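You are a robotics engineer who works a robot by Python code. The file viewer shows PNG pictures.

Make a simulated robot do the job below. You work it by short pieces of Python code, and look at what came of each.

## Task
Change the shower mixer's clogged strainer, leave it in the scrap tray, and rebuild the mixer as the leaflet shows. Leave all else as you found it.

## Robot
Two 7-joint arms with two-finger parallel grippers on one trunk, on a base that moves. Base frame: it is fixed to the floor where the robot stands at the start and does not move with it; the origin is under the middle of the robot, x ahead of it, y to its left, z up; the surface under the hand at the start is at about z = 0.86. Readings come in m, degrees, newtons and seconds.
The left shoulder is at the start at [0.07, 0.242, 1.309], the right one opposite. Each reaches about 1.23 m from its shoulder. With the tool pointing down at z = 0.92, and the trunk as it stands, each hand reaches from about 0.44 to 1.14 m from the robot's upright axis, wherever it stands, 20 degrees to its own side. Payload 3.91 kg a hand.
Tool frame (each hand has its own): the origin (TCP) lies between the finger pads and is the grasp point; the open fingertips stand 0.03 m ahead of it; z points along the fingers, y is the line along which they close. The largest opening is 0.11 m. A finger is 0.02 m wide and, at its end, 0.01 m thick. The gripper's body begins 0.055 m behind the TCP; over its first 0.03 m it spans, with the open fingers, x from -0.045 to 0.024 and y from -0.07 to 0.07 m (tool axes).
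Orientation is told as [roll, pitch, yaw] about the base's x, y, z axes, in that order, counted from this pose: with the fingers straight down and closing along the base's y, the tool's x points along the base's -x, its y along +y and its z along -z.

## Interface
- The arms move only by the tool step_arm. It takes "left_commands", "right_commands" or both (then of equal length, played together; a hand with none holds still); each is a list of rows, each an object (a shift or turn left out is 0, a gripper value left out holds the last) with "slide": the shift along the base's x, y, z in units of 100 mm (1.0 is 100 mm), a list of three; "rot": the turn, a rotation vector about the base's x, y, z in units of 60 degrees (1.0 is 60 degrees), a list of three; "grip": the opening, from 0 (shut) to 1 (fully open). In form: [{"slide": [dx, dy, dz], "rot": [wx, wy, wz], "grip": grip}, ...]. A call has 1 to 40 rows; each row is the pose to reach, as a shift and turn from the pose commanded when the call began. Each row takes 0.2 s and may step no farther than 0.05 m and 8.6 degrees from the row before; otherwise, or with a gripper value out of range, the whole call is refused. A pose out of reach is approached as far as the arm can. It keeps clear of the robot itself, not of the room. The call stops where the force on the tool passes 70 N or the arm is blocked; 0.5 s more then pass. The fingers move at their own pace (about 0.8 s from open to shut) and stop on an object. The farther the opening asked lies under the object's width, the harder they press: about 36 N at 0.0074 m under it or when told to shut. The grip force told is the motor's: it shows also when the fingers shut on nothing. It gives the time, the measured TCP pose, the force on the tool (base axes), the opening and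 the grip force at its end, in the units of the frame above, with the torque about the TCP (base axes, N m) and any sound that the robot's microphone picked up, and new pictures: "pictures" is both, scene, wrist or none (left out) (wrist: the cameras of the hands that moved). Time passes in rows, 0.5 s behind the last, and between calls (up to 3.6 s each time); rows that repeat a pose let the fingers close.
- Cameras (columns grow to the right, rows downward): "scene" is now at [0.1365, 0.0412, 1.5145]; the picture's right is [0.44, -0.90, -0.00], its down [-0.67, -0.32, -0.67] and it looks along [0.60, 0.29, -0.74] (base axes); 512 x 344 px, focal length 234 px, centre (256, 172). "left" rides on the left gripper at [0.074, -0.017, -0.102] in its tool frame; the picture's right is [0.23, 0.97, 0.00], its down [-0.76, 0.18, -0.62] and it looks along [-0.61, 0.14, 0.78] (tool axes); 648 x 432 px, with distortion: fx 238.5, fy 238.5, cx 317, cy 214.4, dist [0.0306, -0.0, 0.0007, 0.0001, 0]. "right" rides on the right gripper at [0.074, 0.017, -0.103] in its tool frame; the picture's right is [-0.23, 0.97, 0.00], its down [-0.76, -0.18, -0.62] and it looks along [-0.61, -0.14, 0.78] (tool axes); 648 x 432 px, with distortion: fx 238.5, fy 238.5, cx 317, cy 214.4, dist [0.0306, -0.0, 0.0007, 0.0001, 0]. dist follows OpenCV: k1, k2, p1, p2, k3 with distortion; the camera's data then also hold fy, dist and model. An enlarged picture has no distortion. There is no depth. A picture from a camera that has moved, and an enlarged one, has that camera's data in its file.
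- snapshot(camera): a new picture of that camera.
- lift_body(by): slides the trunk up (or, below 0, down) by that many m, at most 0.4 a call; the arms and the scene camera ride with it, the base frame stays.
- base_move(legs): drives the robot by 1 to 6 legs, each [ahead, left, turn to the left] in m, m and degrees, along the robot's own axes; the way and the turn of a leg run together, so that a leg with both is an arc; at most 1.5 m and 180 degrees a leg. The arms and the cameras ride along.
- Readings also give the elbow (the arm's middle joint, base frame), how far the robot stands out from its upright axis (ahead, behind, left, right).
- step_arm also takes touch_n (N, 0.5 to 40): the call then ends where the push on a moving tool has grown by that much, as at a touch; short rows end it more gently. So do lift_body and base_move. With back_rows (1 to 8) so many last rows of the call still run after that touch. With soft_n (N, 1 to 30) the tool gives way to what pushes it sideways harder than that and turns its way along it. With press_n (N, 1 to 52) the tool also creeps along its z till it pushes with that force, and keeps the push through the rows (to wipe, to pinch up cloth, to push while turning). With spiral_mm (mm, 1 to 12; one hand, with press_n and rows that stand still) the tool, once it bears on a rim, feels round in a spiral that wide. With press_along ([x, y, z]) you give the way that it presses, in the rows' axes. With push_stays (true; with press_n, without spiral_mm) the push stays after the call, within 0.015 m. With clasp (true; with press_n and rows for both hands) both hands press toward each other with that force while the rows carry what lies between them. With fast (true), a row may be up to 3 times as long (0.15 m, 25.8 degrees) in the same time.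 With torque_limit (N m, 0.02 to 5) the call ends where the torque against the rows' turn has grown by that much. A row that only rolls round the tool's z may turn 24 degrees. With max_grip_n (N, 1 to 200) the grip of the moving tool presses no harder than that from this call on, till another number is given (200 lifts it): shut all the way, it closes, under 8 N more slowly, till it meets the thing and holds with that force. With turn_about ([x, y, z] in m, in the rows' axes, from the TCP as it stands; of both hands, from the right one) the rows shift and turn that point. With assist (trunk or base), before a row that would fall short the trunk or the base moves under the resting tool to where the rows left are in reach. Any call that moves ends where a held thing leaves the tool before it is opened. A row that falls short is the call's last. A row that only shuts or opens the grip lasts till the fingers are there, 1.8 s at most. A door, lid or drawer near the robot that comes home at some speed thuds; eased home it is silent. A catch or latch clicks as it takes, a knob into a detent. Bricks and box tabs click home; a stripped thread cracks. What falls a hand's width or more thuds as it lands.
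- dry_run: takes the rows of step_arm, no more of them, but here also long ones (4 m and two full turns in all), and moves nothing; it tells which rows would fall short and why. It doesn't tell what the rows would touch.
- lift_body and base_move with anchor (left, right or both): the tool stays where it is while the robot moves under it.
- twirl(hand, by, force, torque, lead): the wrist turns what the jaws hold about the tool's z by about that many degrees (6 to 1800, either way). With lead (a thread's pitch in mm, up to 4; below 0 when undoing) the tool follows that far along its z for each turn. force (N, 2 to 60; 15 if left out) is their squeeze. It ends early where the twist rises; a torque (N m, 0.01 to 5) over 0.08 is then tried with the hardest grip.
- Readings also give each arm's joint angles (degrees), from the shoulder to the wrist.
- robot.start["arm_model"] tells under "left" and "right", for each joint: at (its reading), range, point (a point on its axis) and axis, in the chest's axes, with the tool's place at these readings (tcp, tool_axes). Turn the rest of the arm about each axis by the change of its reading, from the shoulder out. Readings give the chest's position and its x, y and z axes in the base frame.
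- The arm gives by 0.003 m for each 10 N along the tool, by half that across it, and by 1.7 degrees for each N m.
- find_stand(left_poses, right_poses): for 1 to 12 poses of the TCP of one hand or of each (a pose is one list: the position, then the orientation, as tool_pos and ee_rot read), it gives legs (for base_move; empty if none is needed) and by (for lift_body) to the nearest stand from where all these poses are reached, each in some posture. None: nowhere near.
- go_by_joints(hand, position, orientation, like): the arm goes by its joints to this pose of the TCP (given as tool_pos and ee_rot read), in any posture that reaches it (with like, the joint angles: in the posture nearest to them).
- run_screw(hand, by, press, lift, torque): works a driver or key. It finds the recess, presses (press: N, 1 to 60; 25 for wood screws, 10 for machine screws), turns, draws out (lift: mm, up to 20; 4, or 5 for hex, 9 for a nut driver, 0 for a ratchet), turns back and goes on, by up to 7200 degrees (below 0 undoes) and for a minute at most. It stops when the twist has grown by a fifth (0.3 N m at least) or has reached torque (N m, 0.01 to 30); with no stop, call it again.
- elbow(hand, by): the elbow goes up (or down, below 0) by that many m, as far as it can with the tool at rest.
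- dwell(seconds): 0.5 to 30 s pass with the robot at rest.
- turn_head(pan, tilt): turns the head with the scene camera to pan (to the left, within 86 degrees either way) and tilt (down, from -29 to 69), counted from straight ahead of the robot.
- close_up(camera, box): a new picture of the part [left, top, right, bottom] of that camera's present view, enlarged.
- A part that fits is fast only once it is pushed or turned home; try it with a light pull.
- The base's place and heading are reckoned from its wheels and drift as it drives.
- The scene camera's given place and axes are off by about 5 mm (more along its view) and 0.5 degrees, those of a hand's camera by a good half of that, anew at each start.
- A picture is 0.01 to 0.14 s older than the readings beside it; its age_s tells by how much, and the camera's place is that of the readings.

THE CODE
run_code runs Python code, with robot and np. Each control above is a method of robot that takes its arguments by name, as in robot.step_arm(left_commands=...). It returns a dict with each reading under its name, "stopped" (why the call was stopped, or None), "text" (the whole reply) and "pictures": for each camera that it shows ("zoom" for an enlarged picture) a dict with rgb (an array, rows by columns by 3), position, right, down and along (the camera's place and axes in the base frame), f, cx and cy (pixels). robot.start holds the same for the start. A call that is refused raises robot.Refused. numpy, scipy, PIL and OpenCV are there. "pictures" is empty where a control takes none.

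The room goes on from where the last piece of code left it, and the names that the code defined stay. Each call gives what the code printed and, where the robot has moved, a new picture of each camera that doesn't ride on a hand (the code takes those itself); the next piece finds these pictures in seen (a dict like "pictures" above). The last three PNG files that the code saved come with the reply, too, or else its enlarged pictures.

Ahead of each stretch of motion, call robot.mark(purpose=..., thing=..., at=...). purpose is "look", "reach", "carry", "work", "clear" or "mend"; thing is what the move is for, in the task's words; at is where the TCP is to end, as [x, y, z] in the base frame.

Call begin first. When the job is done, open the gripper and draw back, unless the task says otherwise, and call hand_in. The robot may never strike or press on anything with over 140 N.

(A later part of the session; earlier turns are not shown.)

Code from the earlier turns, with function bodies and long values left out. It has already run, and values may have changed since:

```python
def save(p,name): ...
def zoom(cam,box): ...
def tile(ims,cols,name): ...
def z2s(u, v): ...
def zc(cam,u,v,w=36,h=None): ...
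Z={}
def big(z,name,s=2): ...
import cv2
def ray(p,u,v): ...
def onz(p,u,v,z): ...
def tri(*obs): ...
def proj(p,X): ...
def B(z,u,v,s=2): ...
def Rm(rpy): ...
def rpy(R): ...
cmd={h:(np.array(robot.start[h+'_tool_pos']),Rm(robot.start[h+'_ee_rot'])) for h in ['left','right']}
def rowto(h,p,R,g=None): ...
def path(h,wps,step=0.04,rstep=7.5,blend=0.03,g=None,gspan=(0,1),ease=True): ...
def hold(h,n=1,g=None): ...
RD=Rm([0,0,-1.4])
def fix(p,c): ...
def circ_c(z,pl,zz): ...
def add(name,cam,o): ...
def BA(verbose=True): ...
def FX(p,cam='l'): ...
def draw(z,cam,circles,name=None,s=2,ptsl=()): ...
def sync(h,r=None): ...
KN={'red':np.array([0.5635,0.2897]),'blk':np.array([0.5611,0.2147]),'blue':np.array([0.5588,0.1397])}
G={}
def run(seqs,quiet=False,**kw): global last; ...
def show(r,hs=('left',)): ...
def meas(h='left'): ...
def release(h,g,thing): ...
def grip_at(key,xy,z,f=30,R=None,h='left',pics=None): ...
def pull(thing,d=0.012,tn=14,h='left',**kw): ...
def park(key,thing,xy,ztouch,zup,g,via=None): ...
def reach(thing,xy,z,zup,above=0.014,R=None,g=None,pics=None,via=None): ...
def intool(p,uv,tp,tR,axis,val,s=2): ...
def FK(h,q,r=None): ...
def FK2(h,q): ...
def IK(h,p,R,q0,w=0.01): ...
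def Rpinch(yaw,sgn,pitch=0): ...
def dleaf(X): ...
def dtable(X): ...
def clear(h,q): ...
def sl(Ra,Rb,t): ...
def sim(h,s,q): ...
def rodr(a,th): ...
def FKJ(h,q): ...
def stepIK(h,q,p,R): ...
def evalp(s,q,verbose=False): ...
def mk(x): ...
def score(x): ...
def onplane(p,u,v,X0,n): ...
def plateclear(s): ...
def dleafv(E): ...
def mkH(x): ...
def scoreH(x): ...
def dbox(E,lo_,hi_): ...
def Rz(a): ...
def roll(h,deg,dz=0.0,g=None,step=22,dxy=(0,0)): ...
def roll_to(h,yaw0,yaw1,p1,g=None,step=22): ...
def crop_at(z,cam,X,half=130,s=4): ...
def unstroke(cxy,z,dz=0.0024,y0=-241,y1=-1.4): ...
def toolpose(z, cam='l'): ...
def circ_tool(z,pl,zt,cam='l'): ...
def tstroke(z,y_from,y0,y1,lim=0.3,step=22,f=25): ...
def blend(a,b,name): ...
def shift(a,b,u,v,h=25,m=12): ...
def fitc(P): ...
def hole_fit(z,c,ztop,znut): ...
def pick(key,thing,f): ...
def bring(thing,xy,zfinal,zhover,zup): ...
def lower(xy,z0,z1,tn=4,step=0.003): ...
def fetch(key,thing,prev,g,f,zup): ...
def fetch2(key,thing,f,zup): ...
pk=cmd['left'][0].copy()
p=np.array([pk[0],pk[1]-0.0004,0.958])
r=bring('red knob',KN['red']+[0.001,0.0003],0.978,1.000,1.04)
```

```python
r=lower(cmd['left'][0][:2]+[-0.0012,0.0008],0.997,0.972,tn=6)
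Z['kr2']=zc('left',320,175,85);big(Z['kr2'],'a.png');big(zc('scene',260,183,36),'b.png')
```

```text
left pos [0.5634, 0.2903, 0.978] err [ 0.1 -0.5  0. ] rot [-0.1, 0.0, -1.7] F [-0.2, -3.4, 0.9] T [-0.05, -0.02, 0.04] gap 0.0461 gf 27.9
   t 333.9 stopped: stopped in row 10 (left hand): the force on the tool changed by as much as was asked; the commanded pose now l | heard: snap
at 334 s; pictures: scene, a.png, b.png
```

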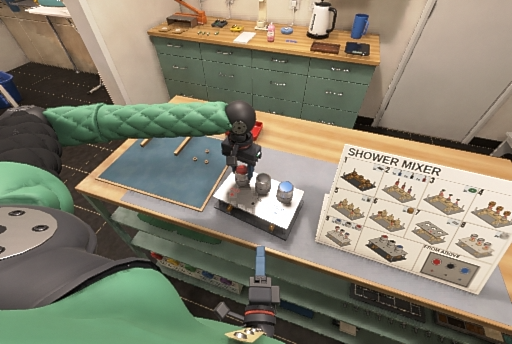

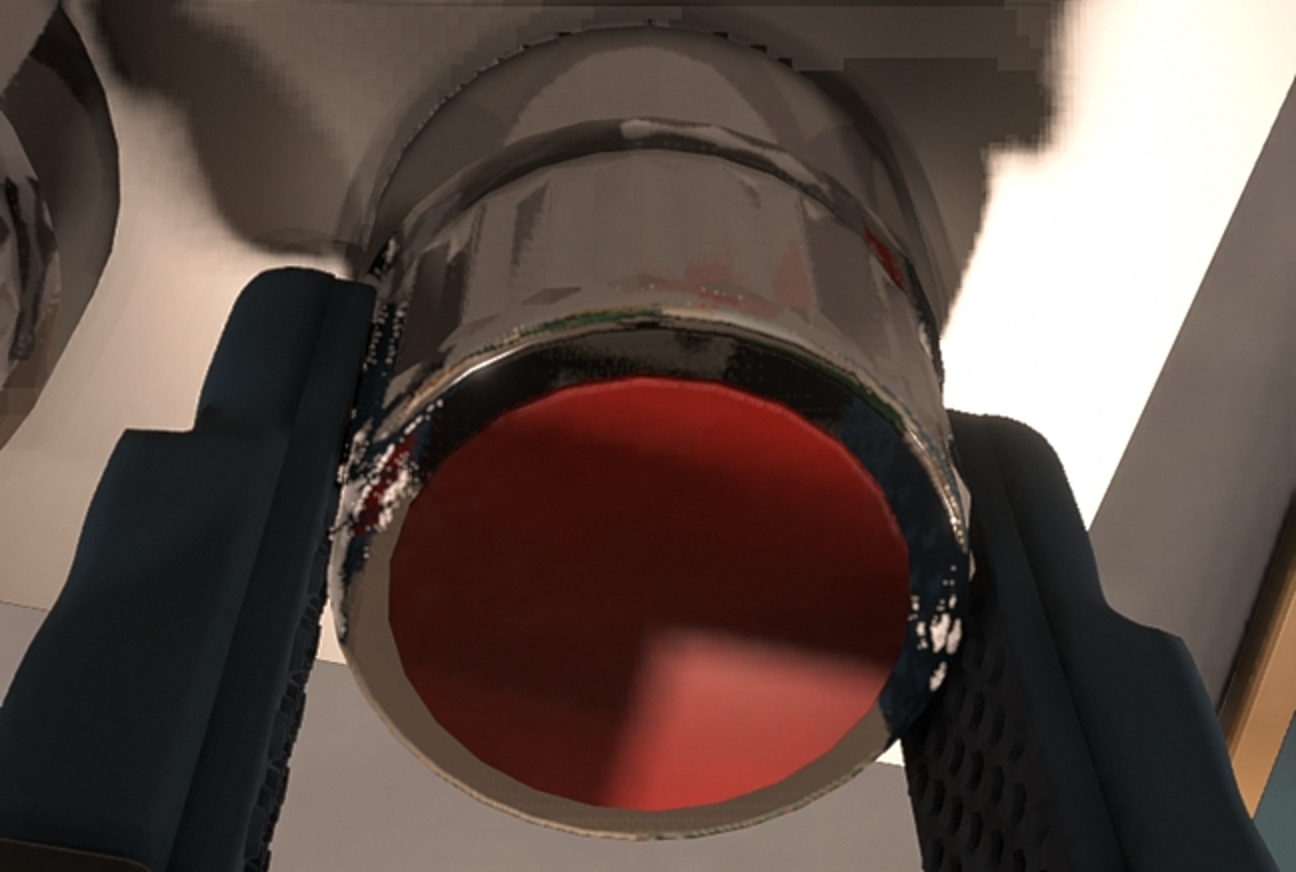

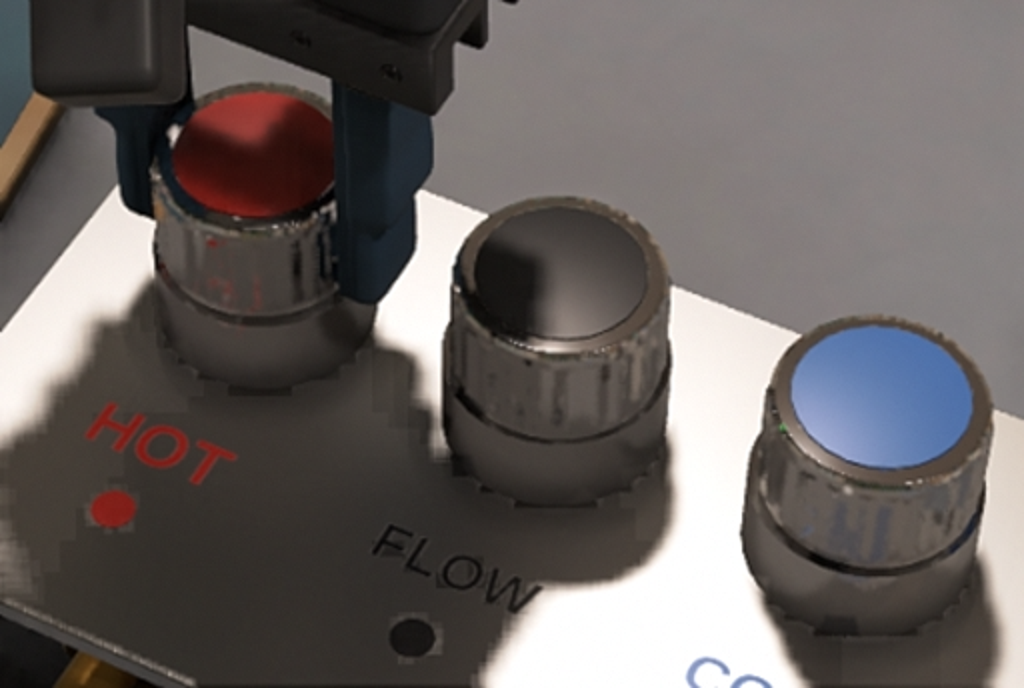

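```python
release('left',0.064,'red knob')
END=[0.58,0.46,1.12]
robot.mark(purpose='clear',thing='shower mixer',at=END)
p=cmd['left'][0]
sL=path('left',[([p[0],p[1],1.06],RD),(END,RD)],blend=0.035,g=0.11,gspan=(0.35,1))
r=run({'left':sL,'right':hold('right',len(sL),0.11)})
Z['f1']=zc('scene',240,190,42);Z['f2']=zc('scene',280,205,42)
def align(a,b):
    # warp b onto a through the plate's plane
    P=np.array([[0.47,0.34,0.935],[0.46,0.09,0.935],[0.61,0.09,0.935],[0.61,0.34,0.935]])
    H=cv2.getPerspectiveTransform(proj(FX(b,'s'),P).astype(np.float32),proj(FX(a,'s'),P).astype(np.float32))
    return {'rgb':cv2.warpPerspective(np.asarray(b['rgb']).astype(np.uint8),H,(a['rgb'].shape[1],a['rgb'].shape[0]))}
tile([Z['m1'],align(Z['m1'],Z['f1']),Z['m2'],align(Z['m2'],Z['f2'])],2,'a.png')
big(zc('scene',225,165,100),'b.png');big(zc('left',110,110,110),'c.png')
```

```text
left pos [0.5796, 0.459, 1.121] err [-0.4 -1.   1. ] rot [0.0, -0.1, -1.7] F [-0.2, -0.4, 0.7] T [0.01, 0.0, 0.03] gap 0.1098 gf 0.0
right pos [0.334, 0.1189, 0.9393] err [-1.  -1.1 -0.7] rot [89.7, -0.1, -66.0] F [0.1, 0.2, -0.7] T [0.04, 0.02, 0.0] gap 0.1097 gf 0.0
   t 336.5 stopped:  |
at 336 s; pictures: scene, a.png, b.png, c.png
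```

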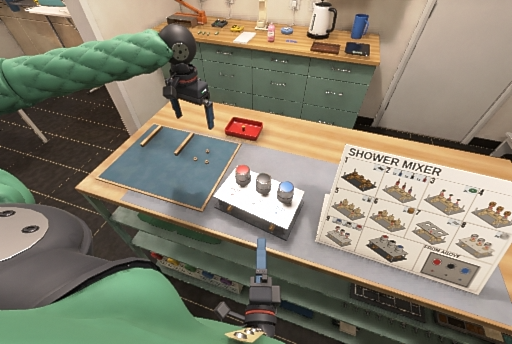

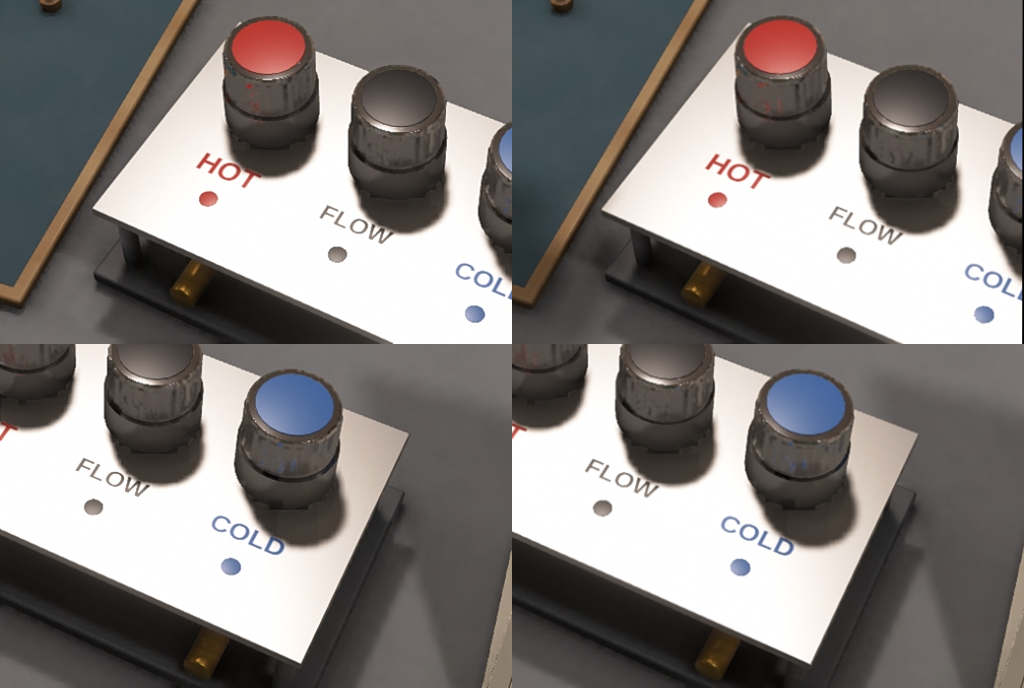

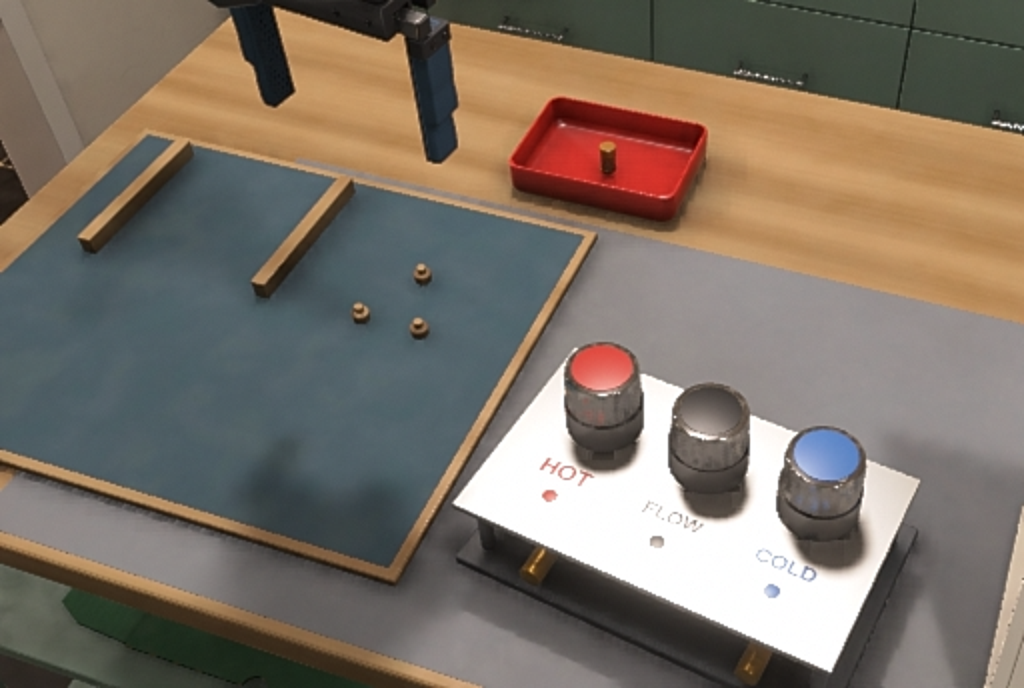

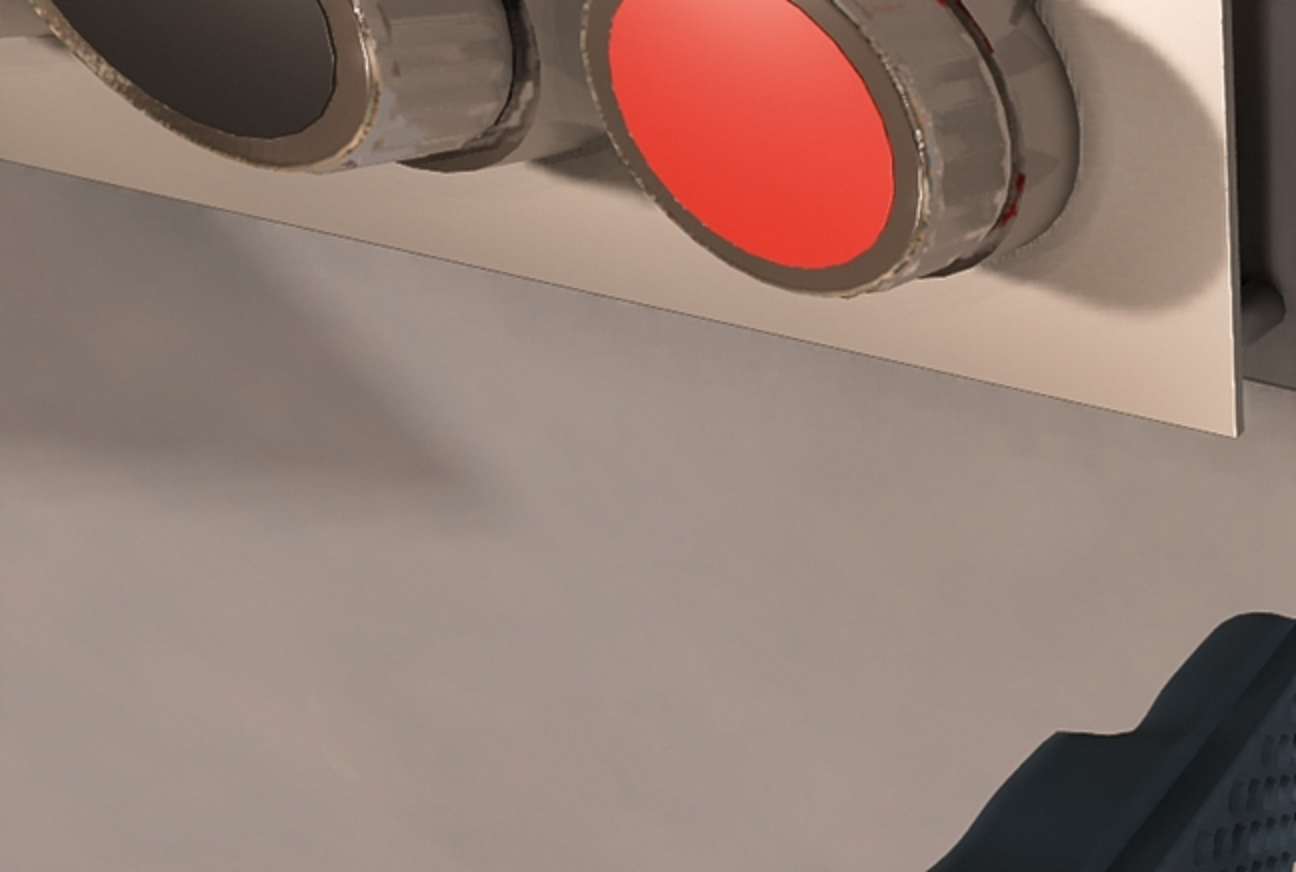

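Request:
hand_in()

```text
Handed in.
```

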